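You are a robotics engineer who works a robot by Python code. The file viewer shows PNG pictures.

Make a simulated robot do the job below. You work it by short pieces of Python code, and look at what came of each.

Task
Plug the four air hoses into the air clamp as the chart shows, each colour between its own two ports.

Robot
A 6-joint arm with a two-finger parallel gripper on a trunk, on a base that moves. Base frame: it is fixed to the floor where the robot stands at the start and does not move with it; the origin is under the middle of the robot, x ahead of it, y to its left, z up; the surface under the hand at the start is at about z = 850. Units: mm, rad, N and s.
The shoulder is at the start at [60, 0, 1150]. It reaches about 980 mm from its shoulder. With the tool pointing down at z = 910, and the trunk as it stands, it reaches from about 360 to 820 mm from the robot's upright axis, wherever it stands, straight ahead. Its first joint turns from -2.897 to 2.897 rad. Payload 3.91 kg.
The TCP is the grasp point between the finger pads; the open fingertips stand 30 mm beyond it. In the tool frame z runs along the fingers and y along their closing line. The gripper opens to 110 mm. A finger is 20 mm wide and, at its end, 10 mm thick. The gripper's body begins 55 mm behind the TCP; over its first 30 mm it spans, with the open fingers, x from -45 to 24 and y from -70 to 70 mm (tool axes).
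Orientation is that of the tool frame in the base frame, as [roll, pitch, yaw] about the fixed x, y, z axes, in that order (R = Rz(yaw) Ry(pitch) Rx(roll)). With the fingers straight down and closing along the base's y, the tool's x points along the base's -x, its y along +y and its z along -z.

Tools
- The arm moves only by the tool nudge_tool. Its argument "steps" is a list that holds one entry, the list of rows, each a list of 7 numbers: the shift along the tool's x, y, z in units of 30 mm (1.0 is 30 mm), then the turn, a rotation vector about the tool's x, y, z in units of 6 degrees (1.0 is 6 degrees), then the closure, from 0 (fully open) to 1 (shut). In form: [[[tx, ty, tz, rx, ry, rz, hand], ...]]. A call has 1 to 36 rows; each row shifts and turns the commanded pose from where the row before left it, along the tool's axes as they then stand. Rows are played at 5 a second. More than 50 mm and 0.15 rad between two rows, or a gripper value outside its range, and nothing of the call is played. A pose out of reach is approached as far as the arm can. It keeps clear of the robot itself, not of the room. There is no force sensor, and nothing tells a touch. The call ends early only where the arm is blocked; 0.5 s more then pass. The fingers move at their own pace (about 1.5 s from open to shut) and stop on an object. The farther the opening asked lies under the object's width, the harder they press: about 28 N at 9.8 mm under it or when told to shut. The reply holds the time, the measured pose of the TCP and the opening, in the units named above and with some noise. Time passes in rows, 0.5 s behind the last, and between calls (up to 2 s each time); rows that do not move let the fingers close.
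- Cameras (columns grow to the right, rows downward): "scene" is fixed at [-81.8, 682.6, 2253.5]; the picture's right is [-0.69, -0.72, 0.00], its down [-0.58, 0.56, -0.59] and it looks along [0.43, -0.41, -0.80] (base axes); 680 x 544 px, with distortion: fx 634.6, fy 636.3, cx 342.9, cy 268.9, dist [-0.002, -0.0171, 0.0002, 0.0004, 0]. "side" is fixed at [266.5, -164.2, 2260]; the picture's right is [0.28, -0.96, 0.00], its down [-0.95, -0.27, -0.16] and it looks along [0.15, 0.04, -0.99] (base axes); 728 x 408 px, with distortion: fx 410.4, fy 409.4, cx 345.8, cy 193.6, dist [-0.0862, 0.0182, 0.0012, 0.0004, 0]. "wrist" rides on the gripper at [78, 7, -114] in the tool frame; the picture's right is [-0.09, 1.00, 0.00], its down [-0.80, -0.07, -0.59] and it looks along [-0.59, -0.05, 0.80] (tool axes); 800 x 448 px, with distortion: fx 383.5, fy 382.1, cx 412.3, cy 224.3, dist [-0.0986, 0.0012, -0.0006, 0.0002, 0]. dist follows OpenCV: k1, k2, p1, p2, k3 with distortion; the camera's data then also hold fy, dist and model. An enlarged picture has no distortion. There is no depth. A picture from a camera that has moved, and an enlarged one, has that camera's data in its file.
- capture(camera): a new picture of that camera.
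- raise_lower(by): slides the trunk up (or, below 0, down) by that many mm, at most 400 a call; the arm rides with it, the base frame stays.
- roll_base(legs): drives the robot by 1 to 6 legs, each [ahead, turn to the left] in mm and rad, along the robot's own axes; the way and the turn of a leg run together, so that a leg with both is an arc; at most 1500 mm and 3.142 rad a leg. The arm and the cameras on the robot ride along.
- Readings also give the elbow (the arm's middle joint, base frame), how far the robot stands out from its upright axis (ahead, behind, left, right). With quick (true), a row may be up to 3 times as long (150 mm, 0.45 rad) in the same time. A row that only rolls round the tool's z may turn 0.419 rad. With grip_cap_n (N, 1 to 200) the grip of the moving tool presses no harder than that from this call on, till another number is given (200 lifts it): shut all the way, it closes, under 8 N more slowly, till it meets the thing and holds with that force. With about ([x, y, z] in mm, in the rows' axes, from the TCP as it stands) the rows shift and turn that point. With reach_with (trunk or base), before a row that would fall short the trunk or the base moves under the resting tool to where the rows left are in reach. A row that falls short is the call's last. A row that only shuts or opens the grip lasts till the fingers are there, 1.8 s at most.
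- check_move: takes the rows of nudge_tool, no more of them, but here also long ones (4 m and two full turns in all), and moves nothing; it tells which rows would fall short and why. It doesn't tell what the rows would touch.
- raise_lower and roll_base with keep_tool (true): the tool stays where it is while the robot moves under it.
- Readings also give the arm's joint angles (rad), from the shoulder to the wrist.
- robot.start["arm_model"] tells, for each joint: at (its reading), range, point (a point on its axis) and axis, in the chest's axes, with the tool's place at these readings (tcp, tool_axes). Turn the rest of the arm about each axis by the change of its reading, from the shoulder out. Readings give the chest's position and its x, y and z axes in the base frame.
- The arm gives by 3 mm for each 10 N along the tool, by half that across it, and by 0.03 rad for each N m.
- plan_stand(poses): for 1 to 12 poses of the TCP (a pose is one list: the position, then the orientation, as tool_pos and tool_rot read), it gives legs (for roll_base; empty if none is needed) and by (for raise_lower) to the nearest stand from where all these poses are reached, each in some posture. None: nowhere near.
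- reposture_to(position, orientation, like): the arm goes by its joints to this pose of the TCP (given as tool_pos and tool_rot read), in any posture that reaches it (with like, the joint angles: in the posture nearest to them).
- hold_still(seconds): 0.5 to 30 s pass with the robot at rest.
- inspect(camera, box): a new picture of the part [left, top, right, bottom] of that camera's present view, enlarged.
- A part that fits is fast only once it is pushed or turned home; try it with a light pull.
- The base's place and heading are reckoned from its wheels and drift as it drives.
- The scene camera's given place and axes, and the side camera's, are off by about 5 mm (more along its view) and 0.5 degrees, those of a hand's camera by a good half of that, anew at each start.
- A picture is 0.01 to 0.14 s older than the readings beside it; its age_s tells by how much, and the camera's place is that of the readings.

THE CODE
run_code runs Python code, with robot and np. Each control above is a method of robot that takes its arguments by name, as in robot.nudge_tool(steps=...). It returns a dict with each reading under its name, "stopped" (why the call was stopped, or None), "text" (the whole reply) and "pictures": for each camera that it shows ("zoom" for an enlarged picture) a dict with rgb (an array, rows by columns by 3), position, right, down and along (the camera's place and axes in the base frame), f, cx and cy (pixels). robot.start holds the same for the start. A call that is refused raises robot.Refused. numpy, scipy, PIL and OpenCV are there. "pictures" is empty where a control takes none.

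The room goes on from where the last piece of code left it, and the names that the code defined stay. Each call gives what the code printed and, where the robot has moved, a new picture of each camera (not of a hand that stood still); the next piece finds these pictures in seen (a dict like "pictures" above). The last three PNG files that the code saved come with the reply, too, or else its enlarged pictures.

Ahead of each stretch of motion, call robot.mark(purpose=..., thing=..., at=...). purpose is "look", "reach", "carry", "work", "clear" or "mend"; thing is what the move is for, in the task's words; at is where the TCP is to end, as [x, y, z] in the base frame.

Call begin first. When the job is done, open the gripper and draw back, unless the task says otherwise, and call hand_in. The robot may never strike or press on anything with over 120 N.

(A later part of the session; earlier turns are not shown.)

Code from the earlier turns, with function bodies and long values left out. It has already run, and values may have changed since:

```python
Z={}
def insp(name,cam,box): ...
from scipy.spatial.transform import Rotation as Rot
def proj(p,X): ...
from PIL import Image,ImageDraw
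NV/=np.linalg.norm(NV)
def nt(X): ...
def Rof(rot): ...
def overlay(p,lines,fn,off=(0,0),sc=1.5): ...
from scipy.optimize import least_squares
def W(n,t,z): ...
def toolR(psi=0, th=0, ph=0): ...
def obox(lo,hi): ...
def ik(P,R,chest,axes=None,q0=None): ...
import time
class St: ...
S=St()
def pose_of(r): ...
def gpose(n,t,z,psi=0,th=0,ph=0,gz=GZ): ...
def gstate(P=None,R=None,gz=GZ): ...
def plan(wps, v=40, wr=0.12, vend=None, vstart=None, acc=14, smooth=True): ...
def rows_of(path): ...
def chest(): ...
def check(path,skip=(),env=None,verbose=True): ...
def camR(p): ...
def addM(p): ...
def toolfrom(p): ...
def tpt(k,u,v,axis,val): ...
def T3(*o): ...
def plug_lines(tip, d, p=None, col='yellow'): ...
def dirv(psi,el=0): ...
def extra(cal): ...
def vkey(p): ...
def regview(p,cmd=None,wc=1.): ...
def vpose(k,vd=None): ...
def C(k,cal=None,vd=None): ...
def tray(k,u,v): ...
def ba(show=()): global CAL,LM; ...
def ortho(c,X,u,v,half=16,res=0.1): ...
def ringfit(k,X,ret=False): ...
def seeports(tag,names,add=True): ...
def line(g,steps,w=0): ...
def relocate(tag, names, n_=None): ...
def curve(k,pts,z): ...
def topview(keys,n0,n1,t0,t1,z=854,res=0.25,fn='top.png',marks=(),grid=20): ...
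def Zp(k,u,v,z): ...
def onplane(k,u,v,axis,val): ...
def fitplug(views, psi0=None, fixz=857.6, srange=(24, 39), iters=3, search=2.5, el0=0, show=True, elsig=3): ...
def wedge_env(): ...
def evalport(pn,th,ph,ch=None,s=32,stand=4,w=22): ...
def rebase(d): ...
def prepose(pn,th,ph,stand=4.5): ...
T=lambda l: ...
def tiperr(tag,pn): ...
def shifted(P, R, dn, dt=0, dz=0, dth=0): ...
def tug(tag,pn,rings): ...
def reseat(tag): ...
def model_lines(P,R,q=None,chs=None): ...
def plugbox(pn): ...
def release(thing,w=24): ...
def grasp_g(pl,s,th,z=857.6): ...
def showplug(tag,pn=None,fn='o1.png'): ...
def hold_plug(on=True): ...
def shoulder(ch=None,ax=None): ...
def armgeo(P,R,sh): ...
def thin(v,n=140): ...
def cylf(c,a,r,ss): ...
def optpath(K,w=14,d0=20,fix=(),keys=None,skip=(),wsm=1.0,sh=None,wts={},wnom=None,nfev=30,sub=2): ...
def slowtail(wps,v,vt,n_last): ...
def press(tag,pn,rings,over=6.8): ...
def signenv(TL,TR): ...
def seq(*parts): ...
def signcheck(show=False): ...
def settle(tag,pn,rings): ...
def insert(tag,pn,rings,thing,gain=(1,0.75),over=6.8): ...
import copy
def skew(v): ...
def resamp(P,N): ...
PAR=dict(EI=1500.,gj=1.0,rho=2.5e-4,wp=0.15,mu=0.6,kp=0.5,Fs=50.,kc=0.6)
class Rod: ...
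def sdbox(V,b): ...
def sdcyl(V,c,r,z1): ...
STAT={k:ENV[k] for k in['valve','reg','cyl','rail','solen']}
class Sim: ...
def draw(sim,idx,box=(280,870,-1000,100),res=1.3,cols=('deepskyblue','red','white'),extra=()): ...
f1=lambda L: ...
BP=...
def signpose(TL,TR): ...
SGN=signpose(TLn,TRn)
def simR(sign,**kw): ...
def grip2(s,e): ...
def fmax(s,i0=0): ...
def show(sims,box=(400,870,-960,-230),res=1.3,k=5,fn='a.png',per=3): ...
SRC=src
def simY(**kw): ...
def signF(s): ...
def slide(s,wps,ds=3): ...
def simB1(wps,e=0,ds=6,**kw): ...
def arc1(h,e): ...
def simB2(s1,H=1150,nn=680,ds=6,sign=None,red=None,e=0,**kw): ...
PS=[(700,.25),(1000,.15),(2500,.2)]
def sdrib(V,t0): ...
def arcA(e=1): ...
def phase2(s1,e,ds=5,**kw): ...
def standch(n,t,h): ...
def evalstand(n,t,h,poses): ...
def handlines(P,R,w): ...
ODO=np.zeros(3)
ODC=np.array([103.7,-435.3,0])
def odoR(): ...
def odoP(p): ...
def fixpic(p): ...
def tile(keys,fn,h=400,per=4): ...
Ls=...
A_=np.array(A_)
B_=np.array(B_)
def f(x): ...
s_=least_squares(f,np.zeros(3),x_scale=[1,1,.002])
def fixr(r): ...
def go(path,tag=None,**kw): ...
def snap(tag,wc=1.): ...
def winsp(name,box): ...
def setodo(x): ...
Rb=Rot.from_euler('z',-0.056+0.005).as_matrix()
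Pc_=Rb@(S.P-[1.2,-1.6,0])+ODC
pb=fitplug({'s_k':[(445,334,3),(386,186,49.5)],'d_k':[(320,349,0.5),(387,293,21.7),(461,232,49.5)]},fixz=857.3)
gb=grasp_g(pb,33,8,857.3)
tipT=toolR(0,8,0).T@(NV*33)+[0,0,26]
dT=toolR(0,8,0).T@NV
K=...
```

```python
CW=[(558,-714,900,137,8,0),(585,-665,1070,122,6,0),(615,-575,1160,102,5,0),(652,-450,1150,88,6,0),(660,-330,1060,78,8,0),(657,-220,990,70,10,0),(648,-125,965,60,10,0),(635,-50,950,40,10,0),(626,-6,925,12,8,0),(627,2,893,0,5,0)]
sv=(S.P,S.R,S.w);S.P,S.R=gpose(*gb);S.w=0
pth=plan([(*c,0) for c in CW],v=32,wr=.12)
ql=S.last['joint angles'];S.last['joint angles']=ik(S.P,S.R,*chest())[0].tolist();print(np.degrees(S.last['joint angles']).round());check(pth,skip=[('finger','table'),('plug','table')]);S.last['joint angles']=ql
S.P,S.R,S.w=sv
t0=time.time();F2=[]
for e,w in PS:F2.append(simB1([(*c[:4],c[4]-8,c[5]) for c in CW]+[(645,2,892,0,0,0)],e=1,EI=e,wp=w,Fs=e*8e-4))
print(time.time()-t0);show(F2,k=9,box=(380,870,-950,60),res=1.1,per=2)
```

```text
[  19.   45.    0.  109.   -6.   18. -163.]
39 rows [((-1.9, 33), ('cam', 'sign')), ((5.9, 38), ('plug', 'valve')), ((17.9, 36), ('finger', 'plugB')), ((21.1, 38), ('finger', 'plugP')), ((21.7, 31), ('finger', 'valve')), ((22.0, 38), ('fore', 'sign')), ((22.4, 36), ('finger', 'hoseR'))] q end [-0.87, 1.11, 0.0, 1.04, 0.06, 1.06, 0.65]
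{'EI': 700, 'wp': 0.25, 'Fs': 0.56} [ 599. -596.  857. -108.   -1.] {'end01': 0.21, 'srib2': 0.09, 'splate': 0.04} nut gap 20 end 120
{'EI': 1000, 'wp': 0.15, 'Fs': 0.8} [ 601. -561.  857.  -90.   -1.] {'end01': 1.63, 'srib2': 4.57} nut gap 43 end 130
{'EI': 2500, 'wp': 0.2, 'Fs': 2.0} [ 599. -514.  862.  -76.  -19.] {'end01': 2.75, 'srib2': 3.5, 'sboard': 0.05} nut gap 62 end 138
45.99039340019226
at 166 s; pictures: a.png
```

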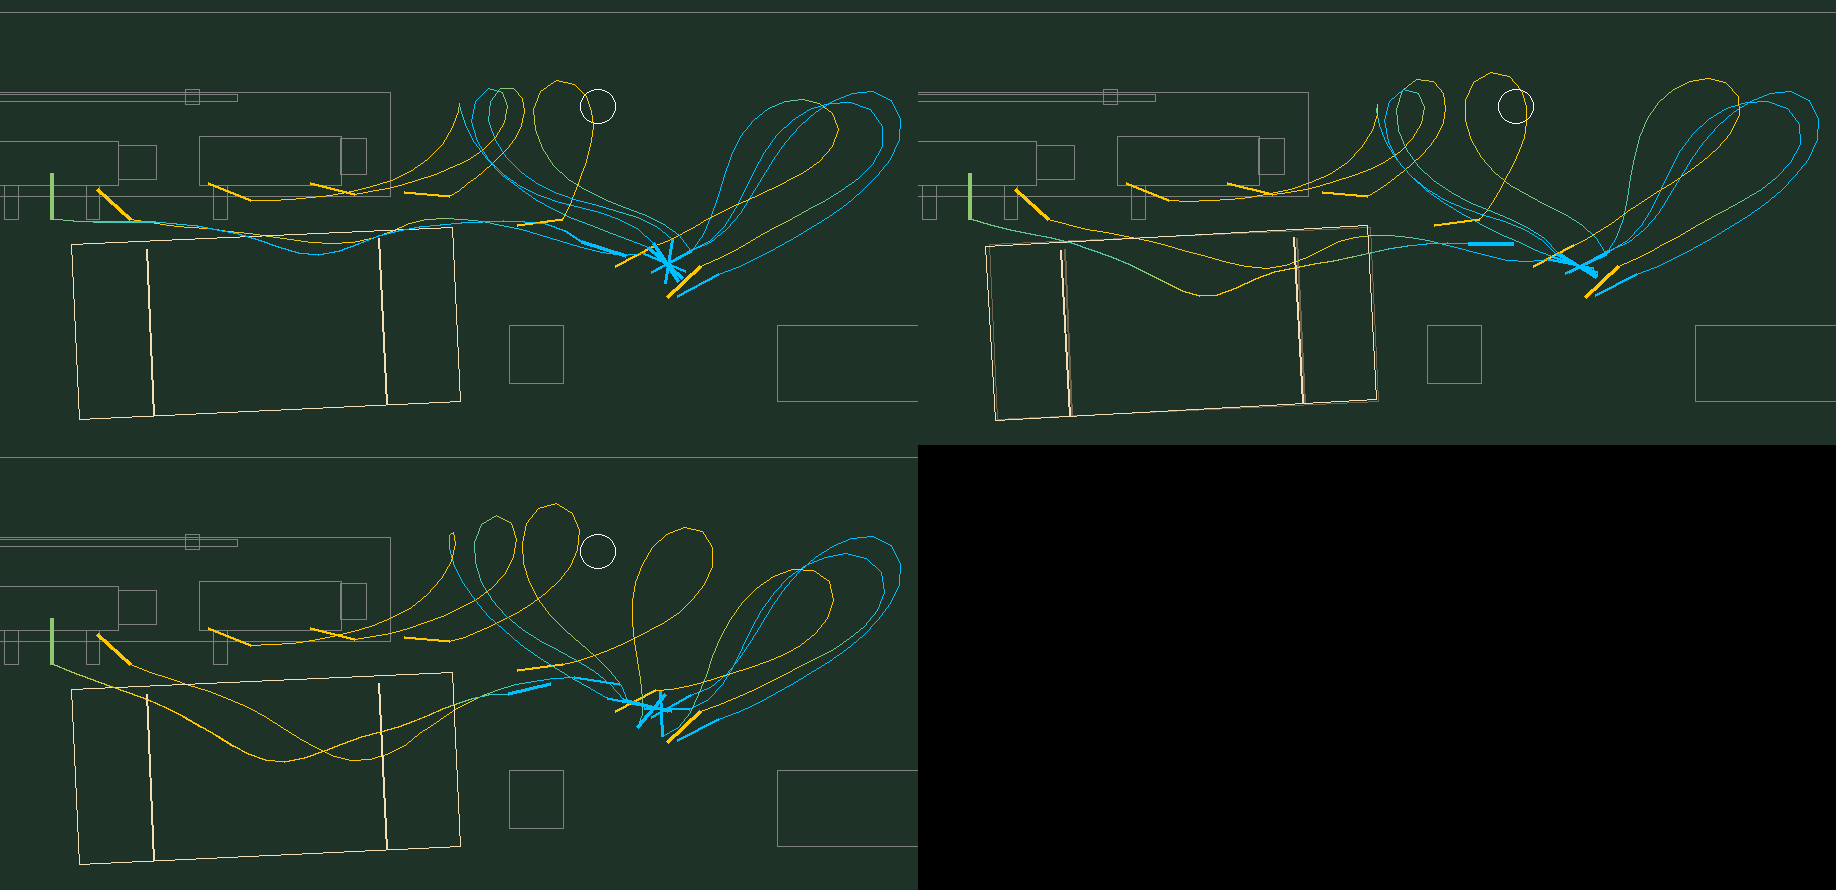

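```python
hold_plug(False)
gb=np.array([557.5,-713,857.3,137.4,8,0]);up_=-nt(toolR(*gb[3:])[:,2])
pre=np.r_[gb[:3]+up_*42,gb[3:]]
pth=plan([(548,-704,1030,135,7.5,0,28),(*pre,28)],v=45,vend=4)
check(pth);print(robot.check_move(steps=[rows_of(pth+[(*gpose(*gb),28)])])['text'])
robot.mark(purpose="reach",thing="blue hose",at=gpose(*gb)[0].round().tolist())
go(pth);snap('j2');winsp('j2c',[300,0,520,150])
overlay(C('j2c'),plug_lines(pb[0],pb[1],C('j2c')),'a.png',sc=1.5)
```

```text
10 rows [((43.0, 9), ('finger', 'table')), ((43.7, 9), ('body', 'rack')), ((49.1, 9), ('body', 'fixture')), ((65.6, 9), ('finger', 'rack')), ((75.6, 9), ('finger', 'fixture')), ((81.0, 9), ('body', 'holder')), ((115.7, 5), ('finger', 'holder'))] q end [0.33, 0.69, 0.0, 1.94, -0.09, 0.37, -2.84]
every row is in reach
t 168.6 cmd [ 553.2 -709.   898.9  137.4    8.    -0. ] meas [ 552.7 -711.8  900.1  137.5    8.    -0. ] w 27.7 chest [  98.6 -420.9 1149.5] q [  19.   39.    0.  111.   -5.   21. -163.]
cam-derived [ 553.3 -712.6  899.5  137.5    8.2    0. ] fused [ 553.1 -711.1  899.5  137.5    8.1   -0. ]
at 169 s; pictures: scene, wrist, side, a.png
```

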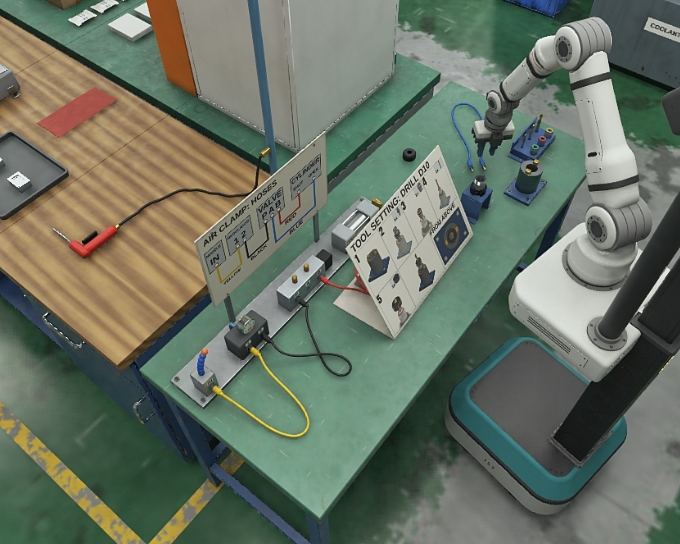

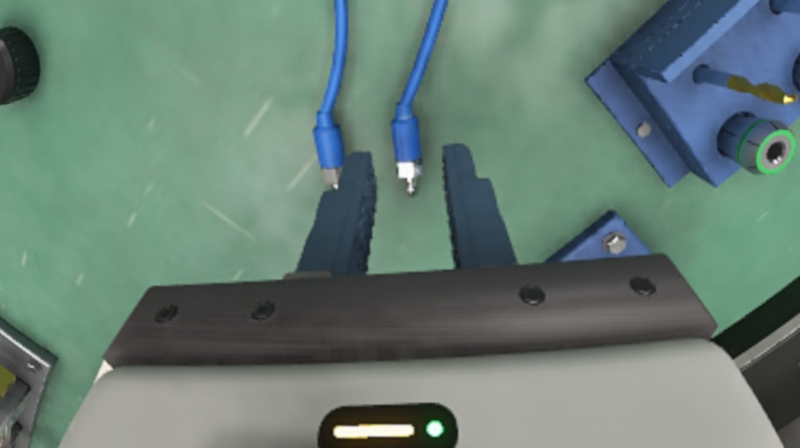

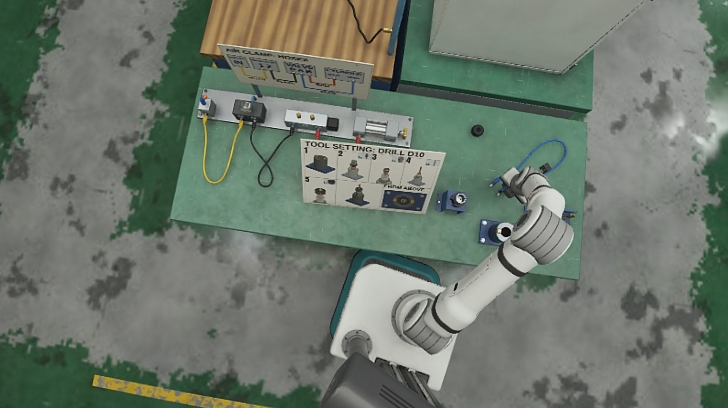

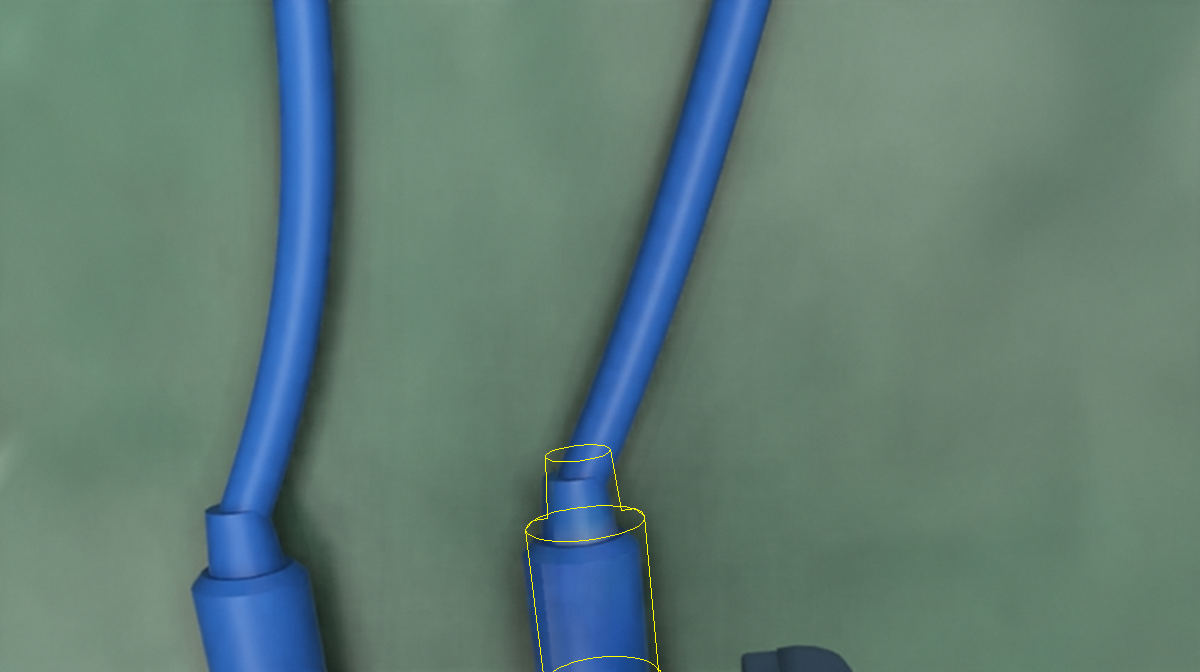

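```python
rebase((-0.1,-3.1,0));regview(Z['j2'],(S.P,S.R));print(gstate(*vpose('j2')))
winsp('j2c',[350,90,470,205]);Image.fromarray(Z['j2c']['rgb']).resize((1200,672)).save('a.png')
```

```text
[ 553.  -712.2  899.5  137.5    8.1   -0. ]
at 169 s; pictures: a.png
```

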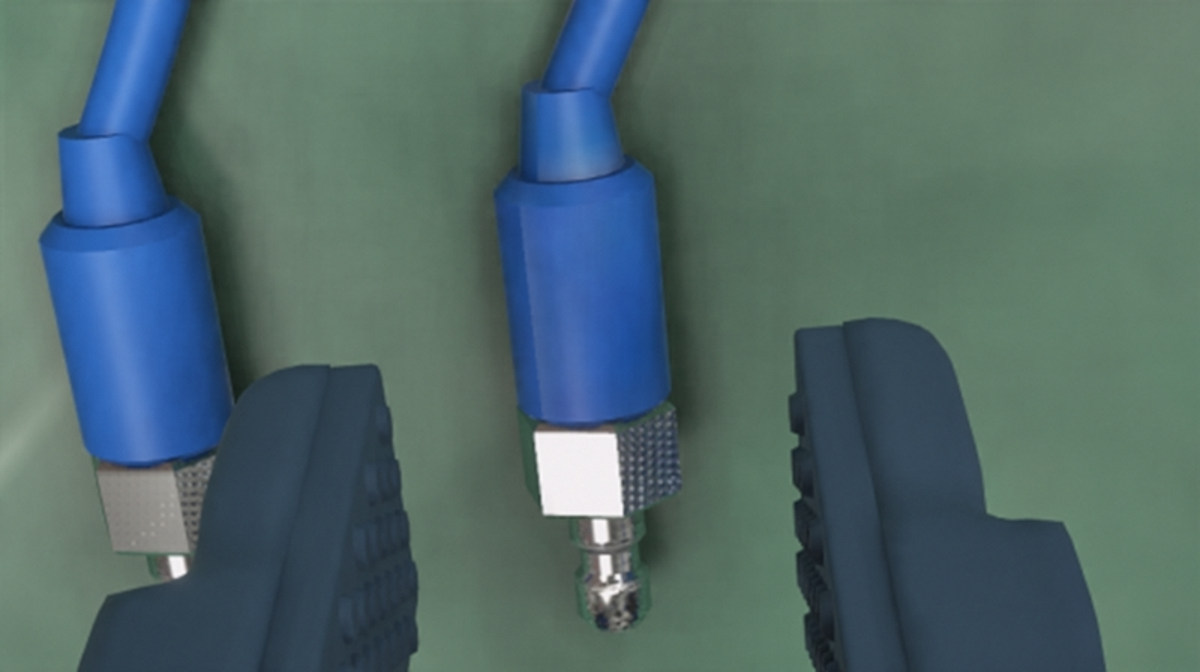

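```python
pw=fitplug({'j2c':[(616/1.5,628/1.5,0.5),(595/1.5,403/1.5,21.7),(566/1.5,86/1.5,49.5)]},fixz=857.0,el0=-3,elsig=.5)
gb=grasp_g(pw,33,8,857.3);gb[3]=min(gb[3],137.8);print(gb)
pth=plan([(*gb,28)],v=14,vend=2);print(robot.check_move(steps=[rows_of(pth)])['text'])
go(pth+[(*gpose(*gb),0)]);snap('j3')
P,R=vpose('j3');tipT=R.T@(pw[0]-P);tipT[1]=0;dT=R.T@pw[1];dT[1]=0;dT/=np.linalg.norm(dT);print(tipT,dT);hold_plug(True);showplug('j3')
```

```text
tip [ 532.4 -690.5  855.8] psi 136.9 el -2.7 r 6.90 grip(32) [ 555.8 -712.3  857.3] rms 0.68 16
[ 556.5 -713.   857.3  136.9    8.     0. ]
every row is in reach
t 170.5 cmd [ 556.5 -713.   857.3  136.9    8.    -0. ] meas [ 558.2 -712.3  858.3  136.9    8.    -0.1] w 12.6 chest [  98.6 -421.  1149.4] q [  19.   45.    0.  110.   -6.   18. -160.]
cam-derived [ 558.2 -713.3  858.   137.     8.1   -0.1] fused [ 557.6 -712.9  857.8  136.9    8.    -0.1]
[-33.6   0.   23.3] [-1.   0.  -0.1]
at 171 s; pictures: scene, wrist, side, fit.png, o1.png
```

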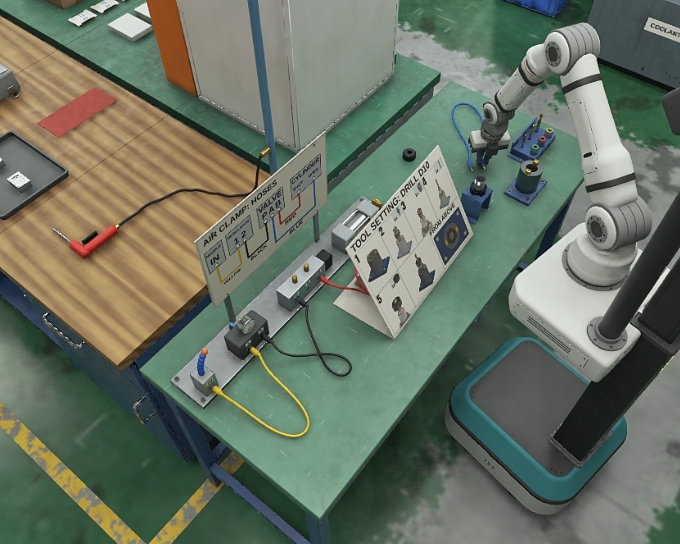

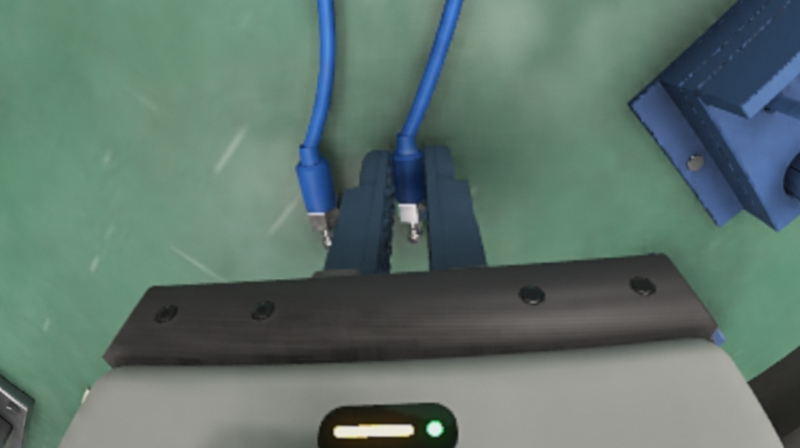

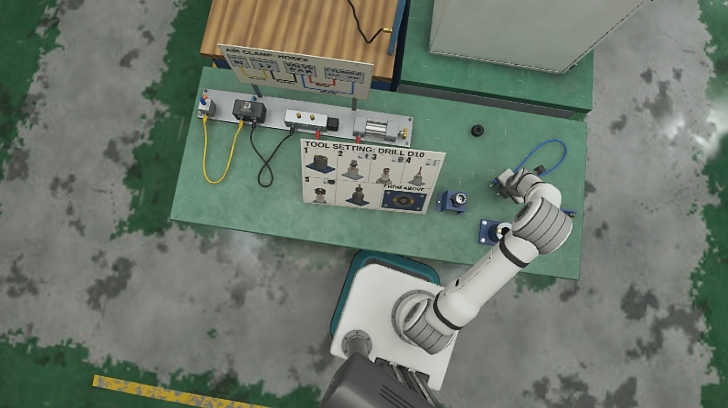

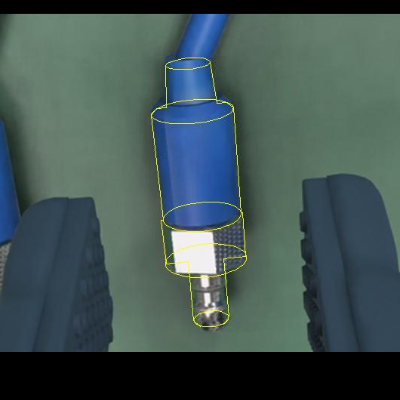

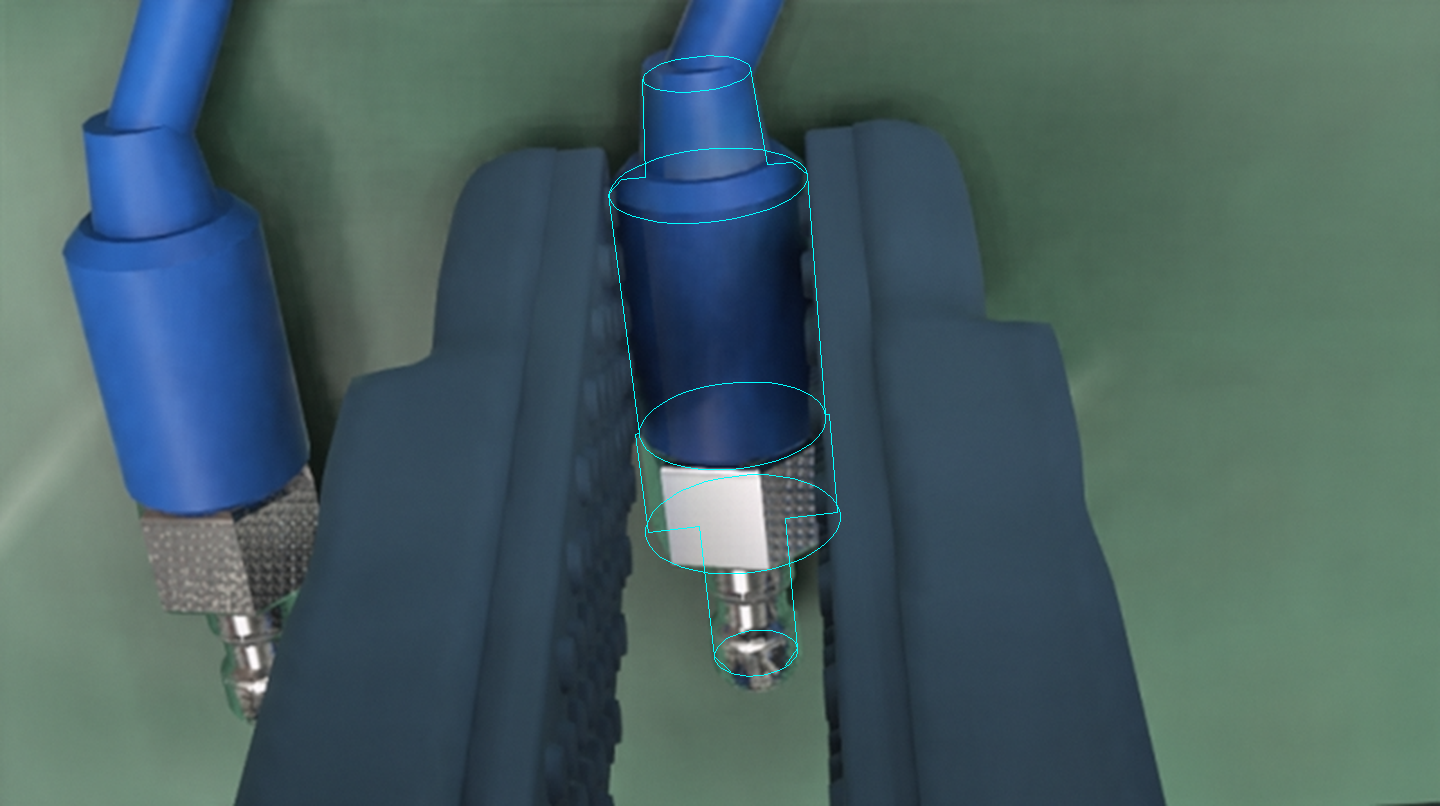

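```python
thA=np.degrees(np.arctan2(-dT[2],-dT[0]));gA=prepose('A',thA,0,5);print(thA,gA)
robot.mark(purpose="carry",thing="blue hose",at=gpose(*gA)[0].round().tolist())
CW=[(558,-714,900,136,8,0,0),(585,-665,1070,122,6,0,0),(615,-575,1165,102,5,0,0),(652,-450,1150,88,6,0,0),(660,-330,1060,78,8,0,0),(657,-220,990,74,11,0,0)]
PTH=plan(CW,v=28,wr=.1,vend=15);check(PTH,skip=[('finger','table'),('plug','table')])
print([gstate(p,r)[:3].round().tolist() for p,r,_ in PTH])
iA=[i for i,(p,r,_) in enumerate(PTH) if gstate(p,r)[2]>1125][0];go(PTH[:iA+1])
insp('v1','scene',[385,60,535,200]);Image.fromarray(Z['v1']['rgb']).save('a.png')
```

```text
5.3136564392034105 [627.3   2.  892.6   0.1   5.3  -0. ]
29 rows [((27.0, 25), ('body', 'sign')), ((33.5, 27), ('body', 'chart')), ((34.3, 0), ('body', 'rack')), ((39.1, 28), ('wrist', 'chart')), ((47.0, 0), ('body', 'fixture')), ((49.9, 28), ('cam', 'sign')), ((53.3, 27), ('flange', 'chart'))] q end [-0.62, 0.78, 0.0, 1.42, -0.17, 1.07, -0.77]
[[557.0, -714.0, 870.0], [558.0, -714.0, 896.0], [560.0, -713.0, 923.0], [563.0, -708.0, 951.0], [567.0, -702.0, 977.0], [571.0, -693.0, 1003.0], [576.0, -684.0, 1029.0], [581.0, -673.0, 1054.0], [587.0, -661.0, 1078.0], [592.0, -647.0, 1102.0], [597.0, -632.0, 1125.0], [603.0, -614.0, 1145.0], [610.0, -592.0, 1161.0], [618.0, -566.0, 1165.0], [627.0, -540.0, 1163.0], [636.0, -514.0, 1161.0], [644.0, -488.0, 1157.0], [650.0, -461.0, 1152.0], [654.0, -435.0, 1145.0], [656.0, -411.0, 1131.0], [658.0, -390.0, 1113.0], [659.0, -370.0, 1094.0], [660.0, -350.0, 1075.0], [660.0, -328.0, 1059.0], [660.0, -305.0, 1043.0], [660.0, -282.0, 1028.0], [659.0, -259.0, 1013.0], [658.0, -236.0, 1000.0], [657.0, -220.0, 990.0]]
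t 173.5 cmd [ 602.9 -613.8 1144.9  109.4    5.2   -0. ] meas [ 604.6 -615.3 1145.2  109.4    5.2    0. ] w 12.5 chest [  98.6 -421.2 1149.4] q [   6.   20.    0.   97.   -5.   60. -124.]
at 174 s; pictures: scene, wrist, side, a.png
```

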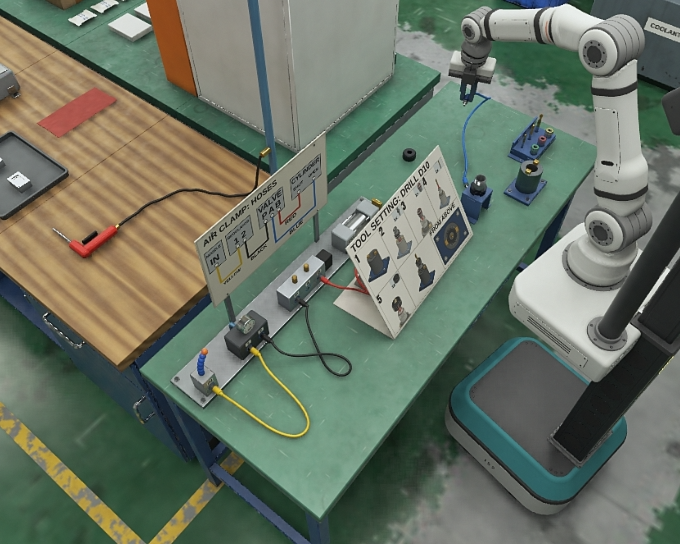

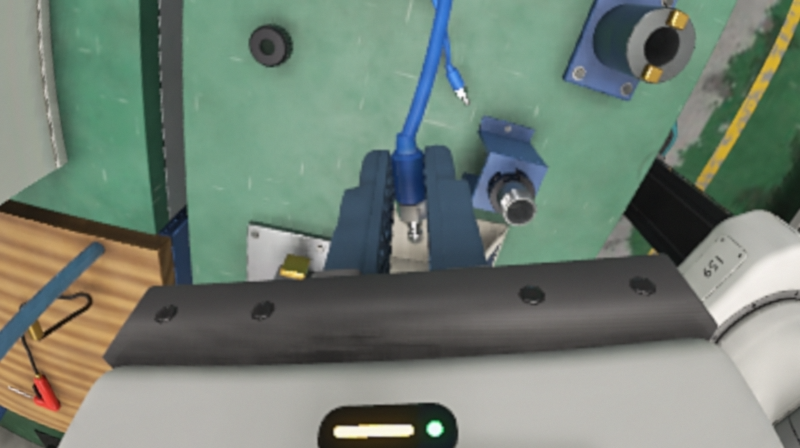

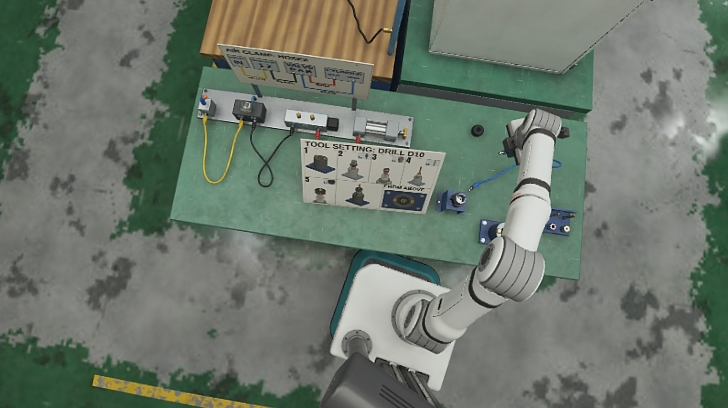

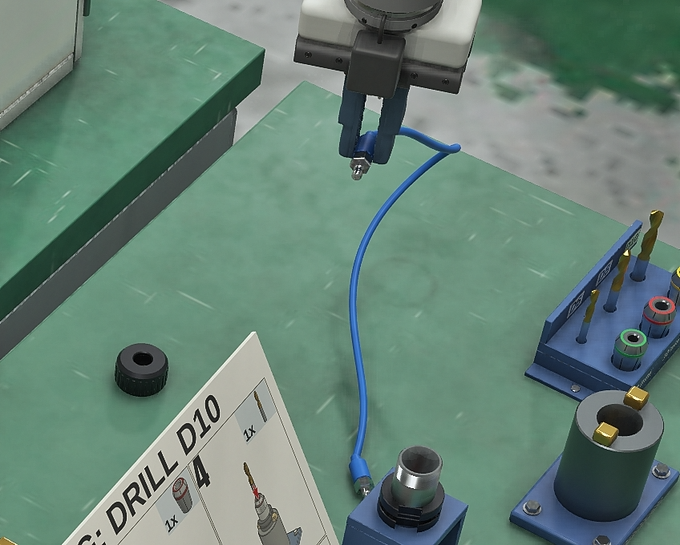

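```python
insp('v2','side',[440,100,590,215]);insp('v3','scene',[440,140,500,190]);snap('j4');winsp('j4c',[380,0,560,150])
tile(['v2','v3','j4c'],'a.png',per=2)
def ovl(k,X,fn):overlay(C(k),[(np.array([W(*x) for x in X]),'yellow')],fn,sc=1)
def simTo(n,**kw):
    PAR.update(kw);r=Rod(BP,137,137,N=26);s=Sim([r],SGN);s.settle(12);g=r.grip(1);s.rec()
    s.g=s.move(r,g,[(*gstate(p,R)[:4],gstate(p,R)[4]-8,0) for p,R,_ in PTH[:n+1]],ds=6);s.vel=None;s.settle(5);s.rec();return s
```

```text
cam-derived [ 604.4 -614.9 1144.9  109.4    5.3    0.1] fused [ 604.  -614.7 1145.   109.4    5.2    0. ]
a.png cell 800 545
at 174 s; pictures: a.png
```

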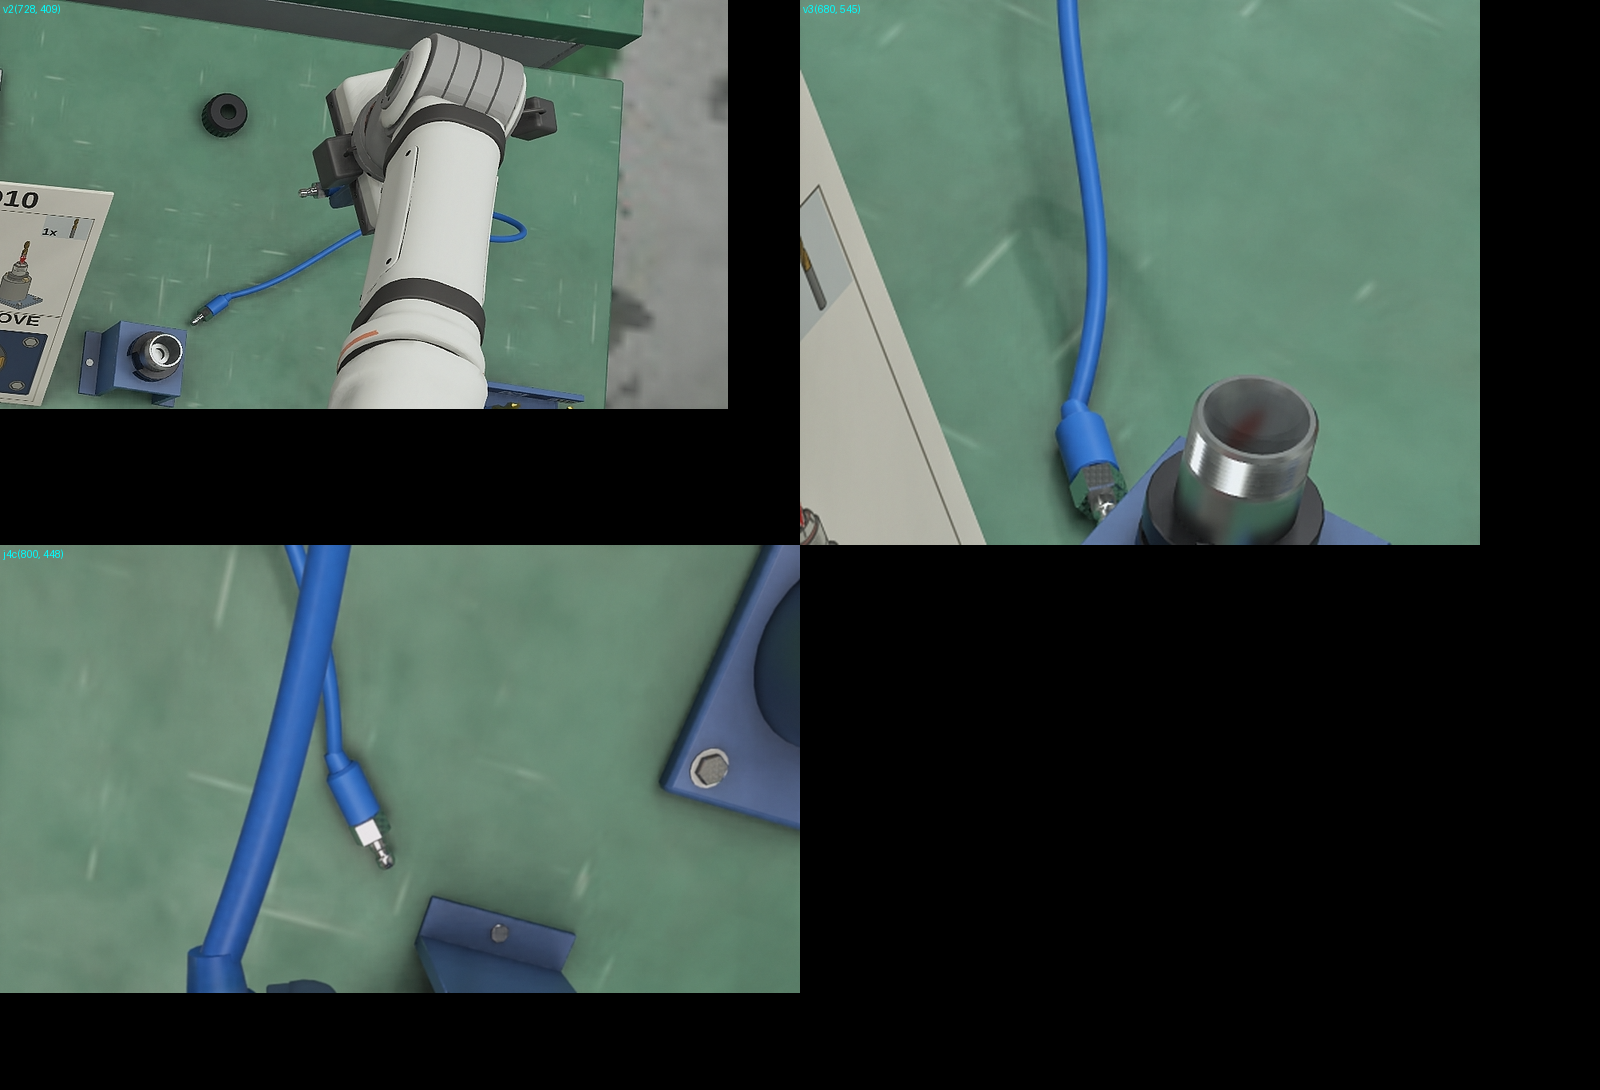

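```python
print('apex',T3(('v1',459,148),('v2',526,232)),'b1 tip',Zp('v2',194,324,856),'back',Zp('v2',228,297,858),Zp('j4c',388,323,856),Zp('j4c',336,210,858))
o1=np.array([(402,131),(425,137),(445,147),(459,148),(440,154),(415,173),(390,200),(367,237),(355,280),(355,330),(361,380),(363,420),(358,455)],float)
o2=np.array([(495,215),(515,221),(526,232),(515,238),(495,239),(360,233),(320,254),(280,279),(250,290),(228,297)],float)
def score(r):
    X=np.array([W(*x) for x in r.X()[1:-1]]);Xs=resamp(X,200);e=[]
    for k,o,sc in(('v1',o1,0.68),('v2',o2,0.95)):
        uv=proj(C(k),Xs);e+=list(np.linalg.norm(o[:,None]-uv[None],axis=2).min(1)*sc)
    return np.sqrt(np.mean(np.square(e)))
src=SRC.replace("cr=np.cross(ta,tb);an=np.arccos(np.clip(ta@tb,-1,1));","cr=np.cross(ta,tb);an=np.arccos(np.clip(ta@tb,-1,1));t0_=r.R[i]@r.Q[i][:,0];c0=np.cross(t0_,tb);a0=np.arccos(np.clip(t0_@tb,-1,1));").replace("m=kk*tw*u+cr/(np.linalg.norm(cr)+1e-9)*(PAR['kp']*an+lim)","m=kk*tw*u+cr/(np.linalg.norm(cr)+1e-9)*lim+c0/(np.linalg.norm(c0)+1e-9)*PAR['kp']*a0")
_d={};exec(src,globals(),_d);Sim.step=_d['step'];SRC2=src
t0=time.time();res=[]
for EI in(1000,3000,8000):
    for wp in(.06,.2):
        for kp in(.0005,.004,.03):
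            s=simTo(iA,EI=EI,wp=wp,kp=kp*EI,Fs=50);r=s.rods[0];X=r.X();res.append((score(r),EI,wp,kp));print(round(res[-1][0],1),EI,wp,kp,r.plug(0).round(),X[X[:,1].argmin()].round())
print(time.time()-t0)
```

```text
apex (array([ 637.5, -854.7,  979.6]), array([2.8, 2.8])) b1 tip [ 534.  -592.1  856. ] back [ 566.2 -622.8  858. ] [ 533.1 -586.8  856. ] [ 566.2 -622.5  858. ]
54.5 1000 0.06 0.0005 [ 550. -598.  857. -122.    1.] [ 697. -781.  939.]
37.4 1000 0.06 0.004 [ 548. -598.  857.  157.   -1.] [ 699. -809.  942.]
14.0 1000 0.06 0.03 [ 567. -637.  861.  139.  -16.] [ 672. -860.  990.]
64.4 1000 0.2 0.0005 [ 580. -664.  857. -118.   -0.] [ 762. -771.  976.]
53.3 1000 0.2 0.004 [ 587. -678.  857.  179.   -4.] [ 750. -809. 1003.]
28.6 1000 0.2 0.03 [ 585. -685.  859.  146.  -14.] [ 689. -875. 1024.]
43.3 3000 0.06 0.0005 [ 554. -542.  862.  164.  -18.] [ 644. -794.  938.]
15.9 3000 0.06 0.004 [ 559. -590.  863.  137.  -23.] [ 652. -833.  978.]
21.3 3000 0.06 0.03 [ 573. -657.  869.  134.  -37.] [ 673. -872. 1034.]
53.3 3000 0.2 0.0005 [ 580. -664.  858. -127.   -9.] [ 758. -790. 1000.]
29.6 3000 0.2 0.004 [ 585. -673.  864.  159.  -27.] [ 701. -854. 1040.]
28.8 3000 0.2 0.03 [ 582. -682.  868.  138.  -39.] [ 679. -879. 1054.]
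80.9 8000 0.06 0.0005 [ 751. -592.  921.   36.  -17.] [ 511. -741.  895.]
55.3 8000 0.06 0.004 [ 664. -578.  936.   96.  -19.] [ 644. -864. 1001.]
57.7 8000 0.06 0.03 [ 651. -623.  956.  106.  -30.] [ 674. -887. 1080.]
20.0 8000 0.2 0.0005 [ 570. -643.  868. -174.  -38.] [ 689. -842. 1016.]
24.4 8000 0.2 0.004 [ 579. -672.  871.  142.  -44.] [ 676. -874. 1050.]
30.3 8000 0.2 0.03 [ 601. -679.  872.  127.  -47.] [ 671. -884. 1068.]
100.95494842529297
at 174 s; pictures: none, as the robot has not moved
```

```python
def score2(r):
    p=r.plug(0);return np.sqrt(score(r)**2+0.25*((p[0]-555)**2+(p[1]+611)**2)+0.1*((p[3]-134+180)%360-180)**2+0.15*p[4]**2)
def simTo(n,N=20,ds=9,**kw):
    PAR.update(kw);r=Rod(BP,137,137,N=N);s=Sim([r],SGN);s.settle(8);g=r.grip(1);s.rec()
    s.g=s.move(r,g,[(*gstate(p,R)[:4],gstate(p,R)[4]-8,0) for p,R,_ in PTH[:n+1]],ds=ds);s.vel=None;s.settle(5);s.rec();return s
rng=np.random.default_rng(1);t0=time.time();res=[]
while time.time()-t0<110:
    EI=np.exp(rng.uniform(np.log(500),np.log(5000)));wp=np.exp(rng.uniform(np.log(.03),np.log(.25)));kp=np.exp(rng.uniform(np.log(.001),np.log(.05)));mu=rng.uniform(.2,.9)
    s=simTo(iA,EI=EI,wp=wp,kp=kp*EI,mu=mu,Fs=50);r=s.rods[0];X=r.X();res.append((score2(r),EI,wp,kp,mu,r.plug(0).round(),X[X[:,1].argmin()].round()))
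res.sort(key=lambda x:x[0]);print(len(res))
for x in res[:10]:print('%.1f EI %.0f wp %.3f kp %.4f mu %.2f'%x[:5],x[5],x[6])
```

```text
33
15.7 EI 1772 wp 0.032 kp 0.0191 mu 0.58 [ 566. -595.  863.  126.  -21.] [ 654. -847.  974.]
15.9 EI 1189 wp 0.073 kp 0.0135 mu 0.52 [ 560. -620.  860.  141.  -14.] [ 677. -847.  977.]
16.3 EI 1025 wp 0.074 kp 0.0255 mu 0.49 [ 563. -628.  860.  138.  -15.] [ 668. -856.  983.]
17.8 EI 905 wp 0.151 kp 0.0153 mu 0.29 [ 561. -625.  858.  144.   -6.] [ 678. -846.  970.]
21.4 EI 2287 wp 0.050 kp 0.0202 mu 0.35 [ 579. -598.  864.  122.  -24.] [ 653. -853.  983.]
22.0 EI 2814 wp 0.054 kp 0.0067 mu 0.89 [ 563. -633.  866.  142.  -30.] [ 686. -851. 1002.]
27.0 EI 940 wp 0.030 kp 0.0125 mu 0.70 [ 554. -579.  858.  134.   -3.] [ 654. -827.  941.]
32.3 EI 3458 wp 0.088 kp 0.0074 mu 0.73 [ 570. -653.  868.  142.  -35.] [ 687. -862. 1024.]
33.6 EI 4577 wp 0.139 kp 0.0083 mu 0.39 [ 572. -655.  868.  138.  -37.] [ 677. -868. 1031.]
34.4 EI 2189 wp 0.183 kp 0.0102 mu 0.38 [ 574. -658.  863.  144.  -26.] [ 692. -863. 1021.]
at 174 s; pictures: none, as the robot has not moved
```

```python
PS=[dict(EI=1100,wp=.07,kp=16,mu=.5),dict(EI=900,wp=.13,kp=14,mu=.3),dict(EI=3000,wp=.06,kp=12,mu=.6)]
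STAT['holder']=obox((462,-553,840),(508,-507,985));STAT['stand']=obox((448,-562,840),(512,-500,925))
B0=[simTo(iA,N=26,ds=7,Fs=p['EI']*8e-4,**p) for p in PS]
for s in B0:print(score2(s.rods[0]))
def cont(j,wps,ds=6):
    PAR.update(PS[j]);PAR['Fs']=PS[j]['EI']*1.2e-3;s=copy.deepcopy(B0[j]);s.log=s.log[-1:];r=s.rods[0]
    s.g=s.move(r,s.g,[(*c[:4],c[4]-8,c[5]) for c in wps],ds=ds);s.vel=None;s.settle(5);s.rec();print(j,r.plug(0).round(),fmax(s),((s.sign-SGN)*[1,1,57]).round());return s
REST=[(618,-566,1165,102,5,0),(652,-450,1150,88,6,0),(660,-330,1060,78,8,0),(657,-220,990,74,11,0),(648,-125,960,65,13,0),(635,-50,940,45,13,0),(626,-6,918,14,9,0),(627,2,893,0,5,0),(645,2,892,0,5,0)]
t0=time.time();F2=[cont(j,REST) for j in range(3)];print(time.time()-t0);show(F2,k=8,box=(380,870,-900,60),res=1.1,per=2)
```

```text
14.531745663341948
15.914580129375969
21.20840878543507
0 [ 530. -507.  857. -116.    0.] {'end01': 1.07, 'rail': 0.07, 'rod': 0.66, 'splate': 0.03, 'stand': 0.06, 'srib1': 6.62, 'srib2': 0.07} [-0.  0.  0.]
1 [ 551. -527.  857. -105.   -1.] {'end01': 0.19, 'splate': 0.02, 'rail': 0.1, 'rod': 0.02, 'srib1': 0.19, 'srib2': 0.02} [-0.  0.  0.]
2 [ 567. -446.  858. -155.   -3.] {'end01': 0.5, 'splate': 0.11, 'rod': 0.58, 'cyl': 0.05} [-0.  0.  0.]
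34.435126543045044
at 174 s; pictures: a.png
```

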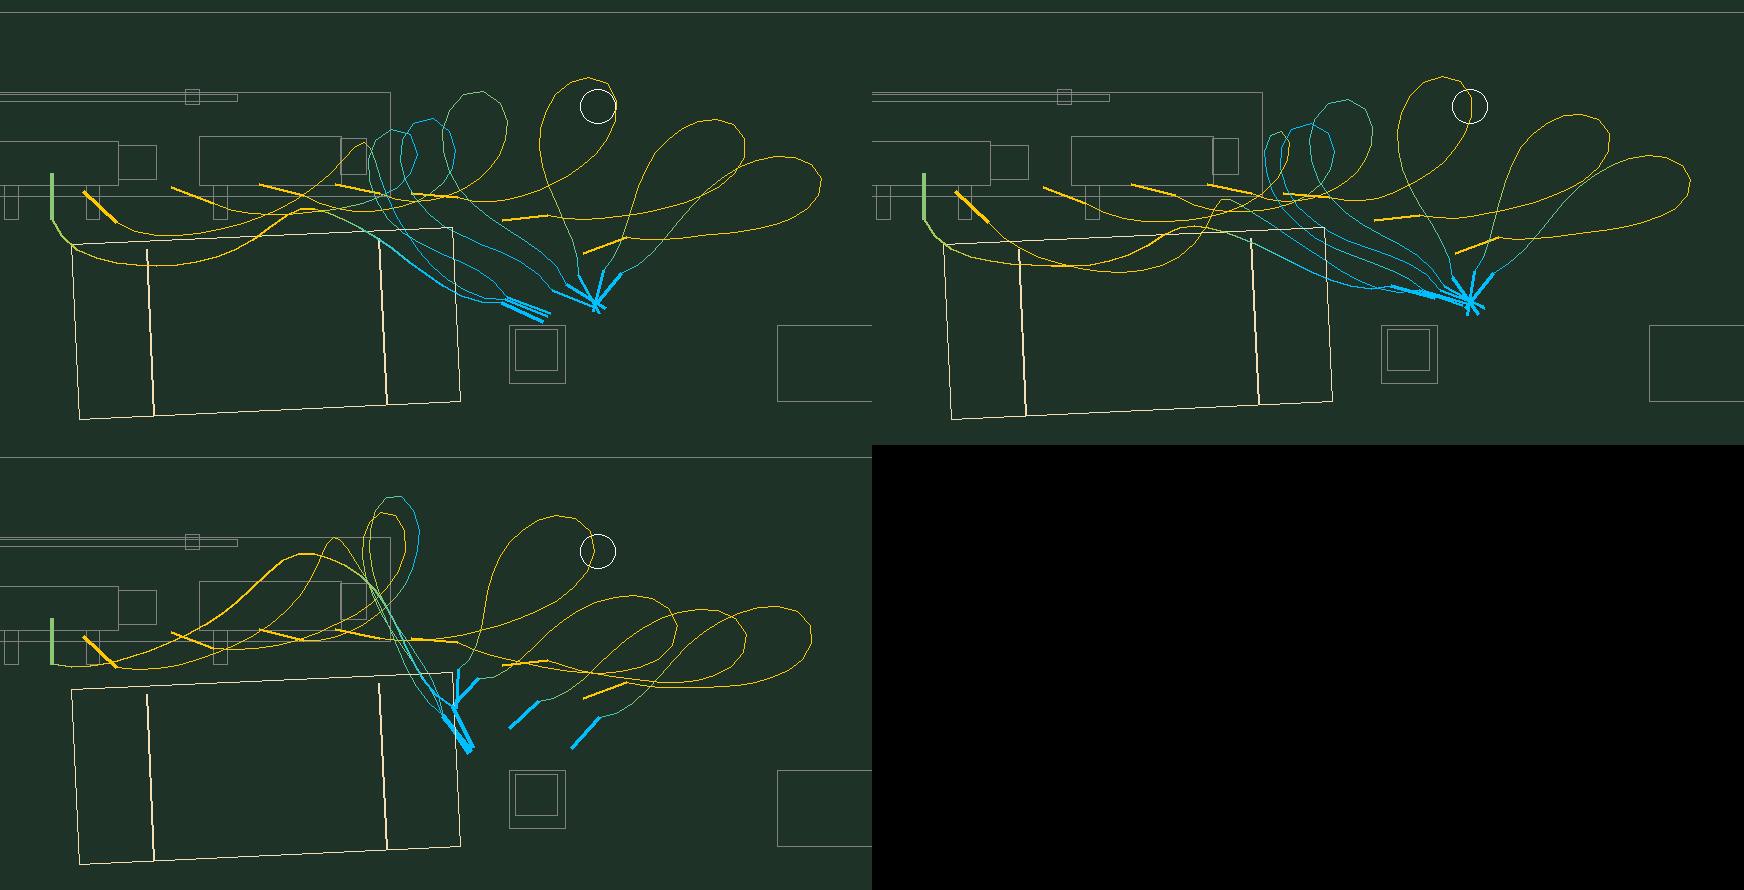

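```python
TAIL=[(657,-220,1000,72,11,0),(648,-125,962,65,13,0),(635,-50,940,45,13,0),(626,-6,918,14,9,0),(627,2,893,0,5,0),(645,2,892,0,5,0)]
CAND={'C1':[(660,-590,1200,100,5,0),(735,-520,1230,90,5,0),(740,-420,1200,80,6,0),(695,-320,1110,72,8,0)]+TAIL,
'C2':[(660,-590,1200,90,5,0),(745,-520,1230,65,5,0),(745,-420,1200,55,6,0),(695,-320,1110,55,8,0)]+TAIL,
'C3':[(650,-600,1250,95,5,0),(720,-560,1330,80,5,0),(740,-450,1290,70,6,0),(700,-320,1150,65,8,0)]+TAIL}
t0=time.time();out=[]
for k,wp in CAND.items():
    print(k);out+=[cont(j,wp,ds=8) for j in range(3)]
print(time.time()-t0);show(out,k=8,box=(440,870,-900,40),res=1.55,per=3)
```

```text
C1
0 [ 556. -519.  858. -105.   -3.] {'end01': 0.2, 'splate': 0.02, 'rail': 0.05, 'rod': 0.02, 'srib1': 0.2, 'srib2': 0.02} [-0.  0.  0.]
1 [ 554. -506.  857. -108.    1.] {'end01': 0.17, 'splate': 0.02, 'rail': 0.04, 'rod': 0.02, 'srib1': 0.17, 'srib2': 0.02} [-0.  0.  0.]
2 [ 831. -373.  859.   -7.   -6.] {'end01': 1.04, 'srib2': 0.13, 'rail': 0.53, 'rod': 1.04, 'plugS': 0.03, 'splate': 0.01, 'srib1': 0.31} [-0.  0.  0.]
C2
0 [ 554. -517.  858. -105.   -3.] {'end01': 0.2, 'rail': 0.05, 'splate': 0.02, 'rod': 0.02, 'srib1': 0.2, 'srib2': 0.02} [-0.  0.  0.]
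1 [ 553. -504.  857. -109.    1.] {'end01': 0.17, 'splate': 0.02, 'rail': 0.04, 'rod': 0.02, 'srib1': 0.16, 'srib2': 0.03} [-0.  0.  0.]
2 [ 893. -306.  835.    3.  -33.] {'end01': 1.09, 'srib2': 0.14, 'rail': 0.17, 'rod': 1.06, 'cyl': 0.48} [-0.  0. -0.]
C3
0 [ 556. -517.  858. -105.   -3.] {'end01': 0.2, 'splate': 0.02, 'rail': 0.05, 'rod': 0.02, 'srib1': 0.2, 'srib2': 0.02} [-0.  0.  0.]
1 [ 554. -506.  857. -108.    1.] {'end01': 0.17, 'splate': 0.02, 'rail': 0.04, 'rod': 0.02, 'srib1': 0.17, 'srib2': 0.02} [-0.  0.  0.]
2 [ 835. -378.  858.   -9.   -5.] {'end01': 1.28, 'nut': 0.04, 'srib2': 0.18, 'splate': 0.05, 'rail': 0.18, 'rod': 1.24, 'srib1': 0.19} [-0.  0.  0.]
87.97384929656982
at 174 s; pictures: a.png
```

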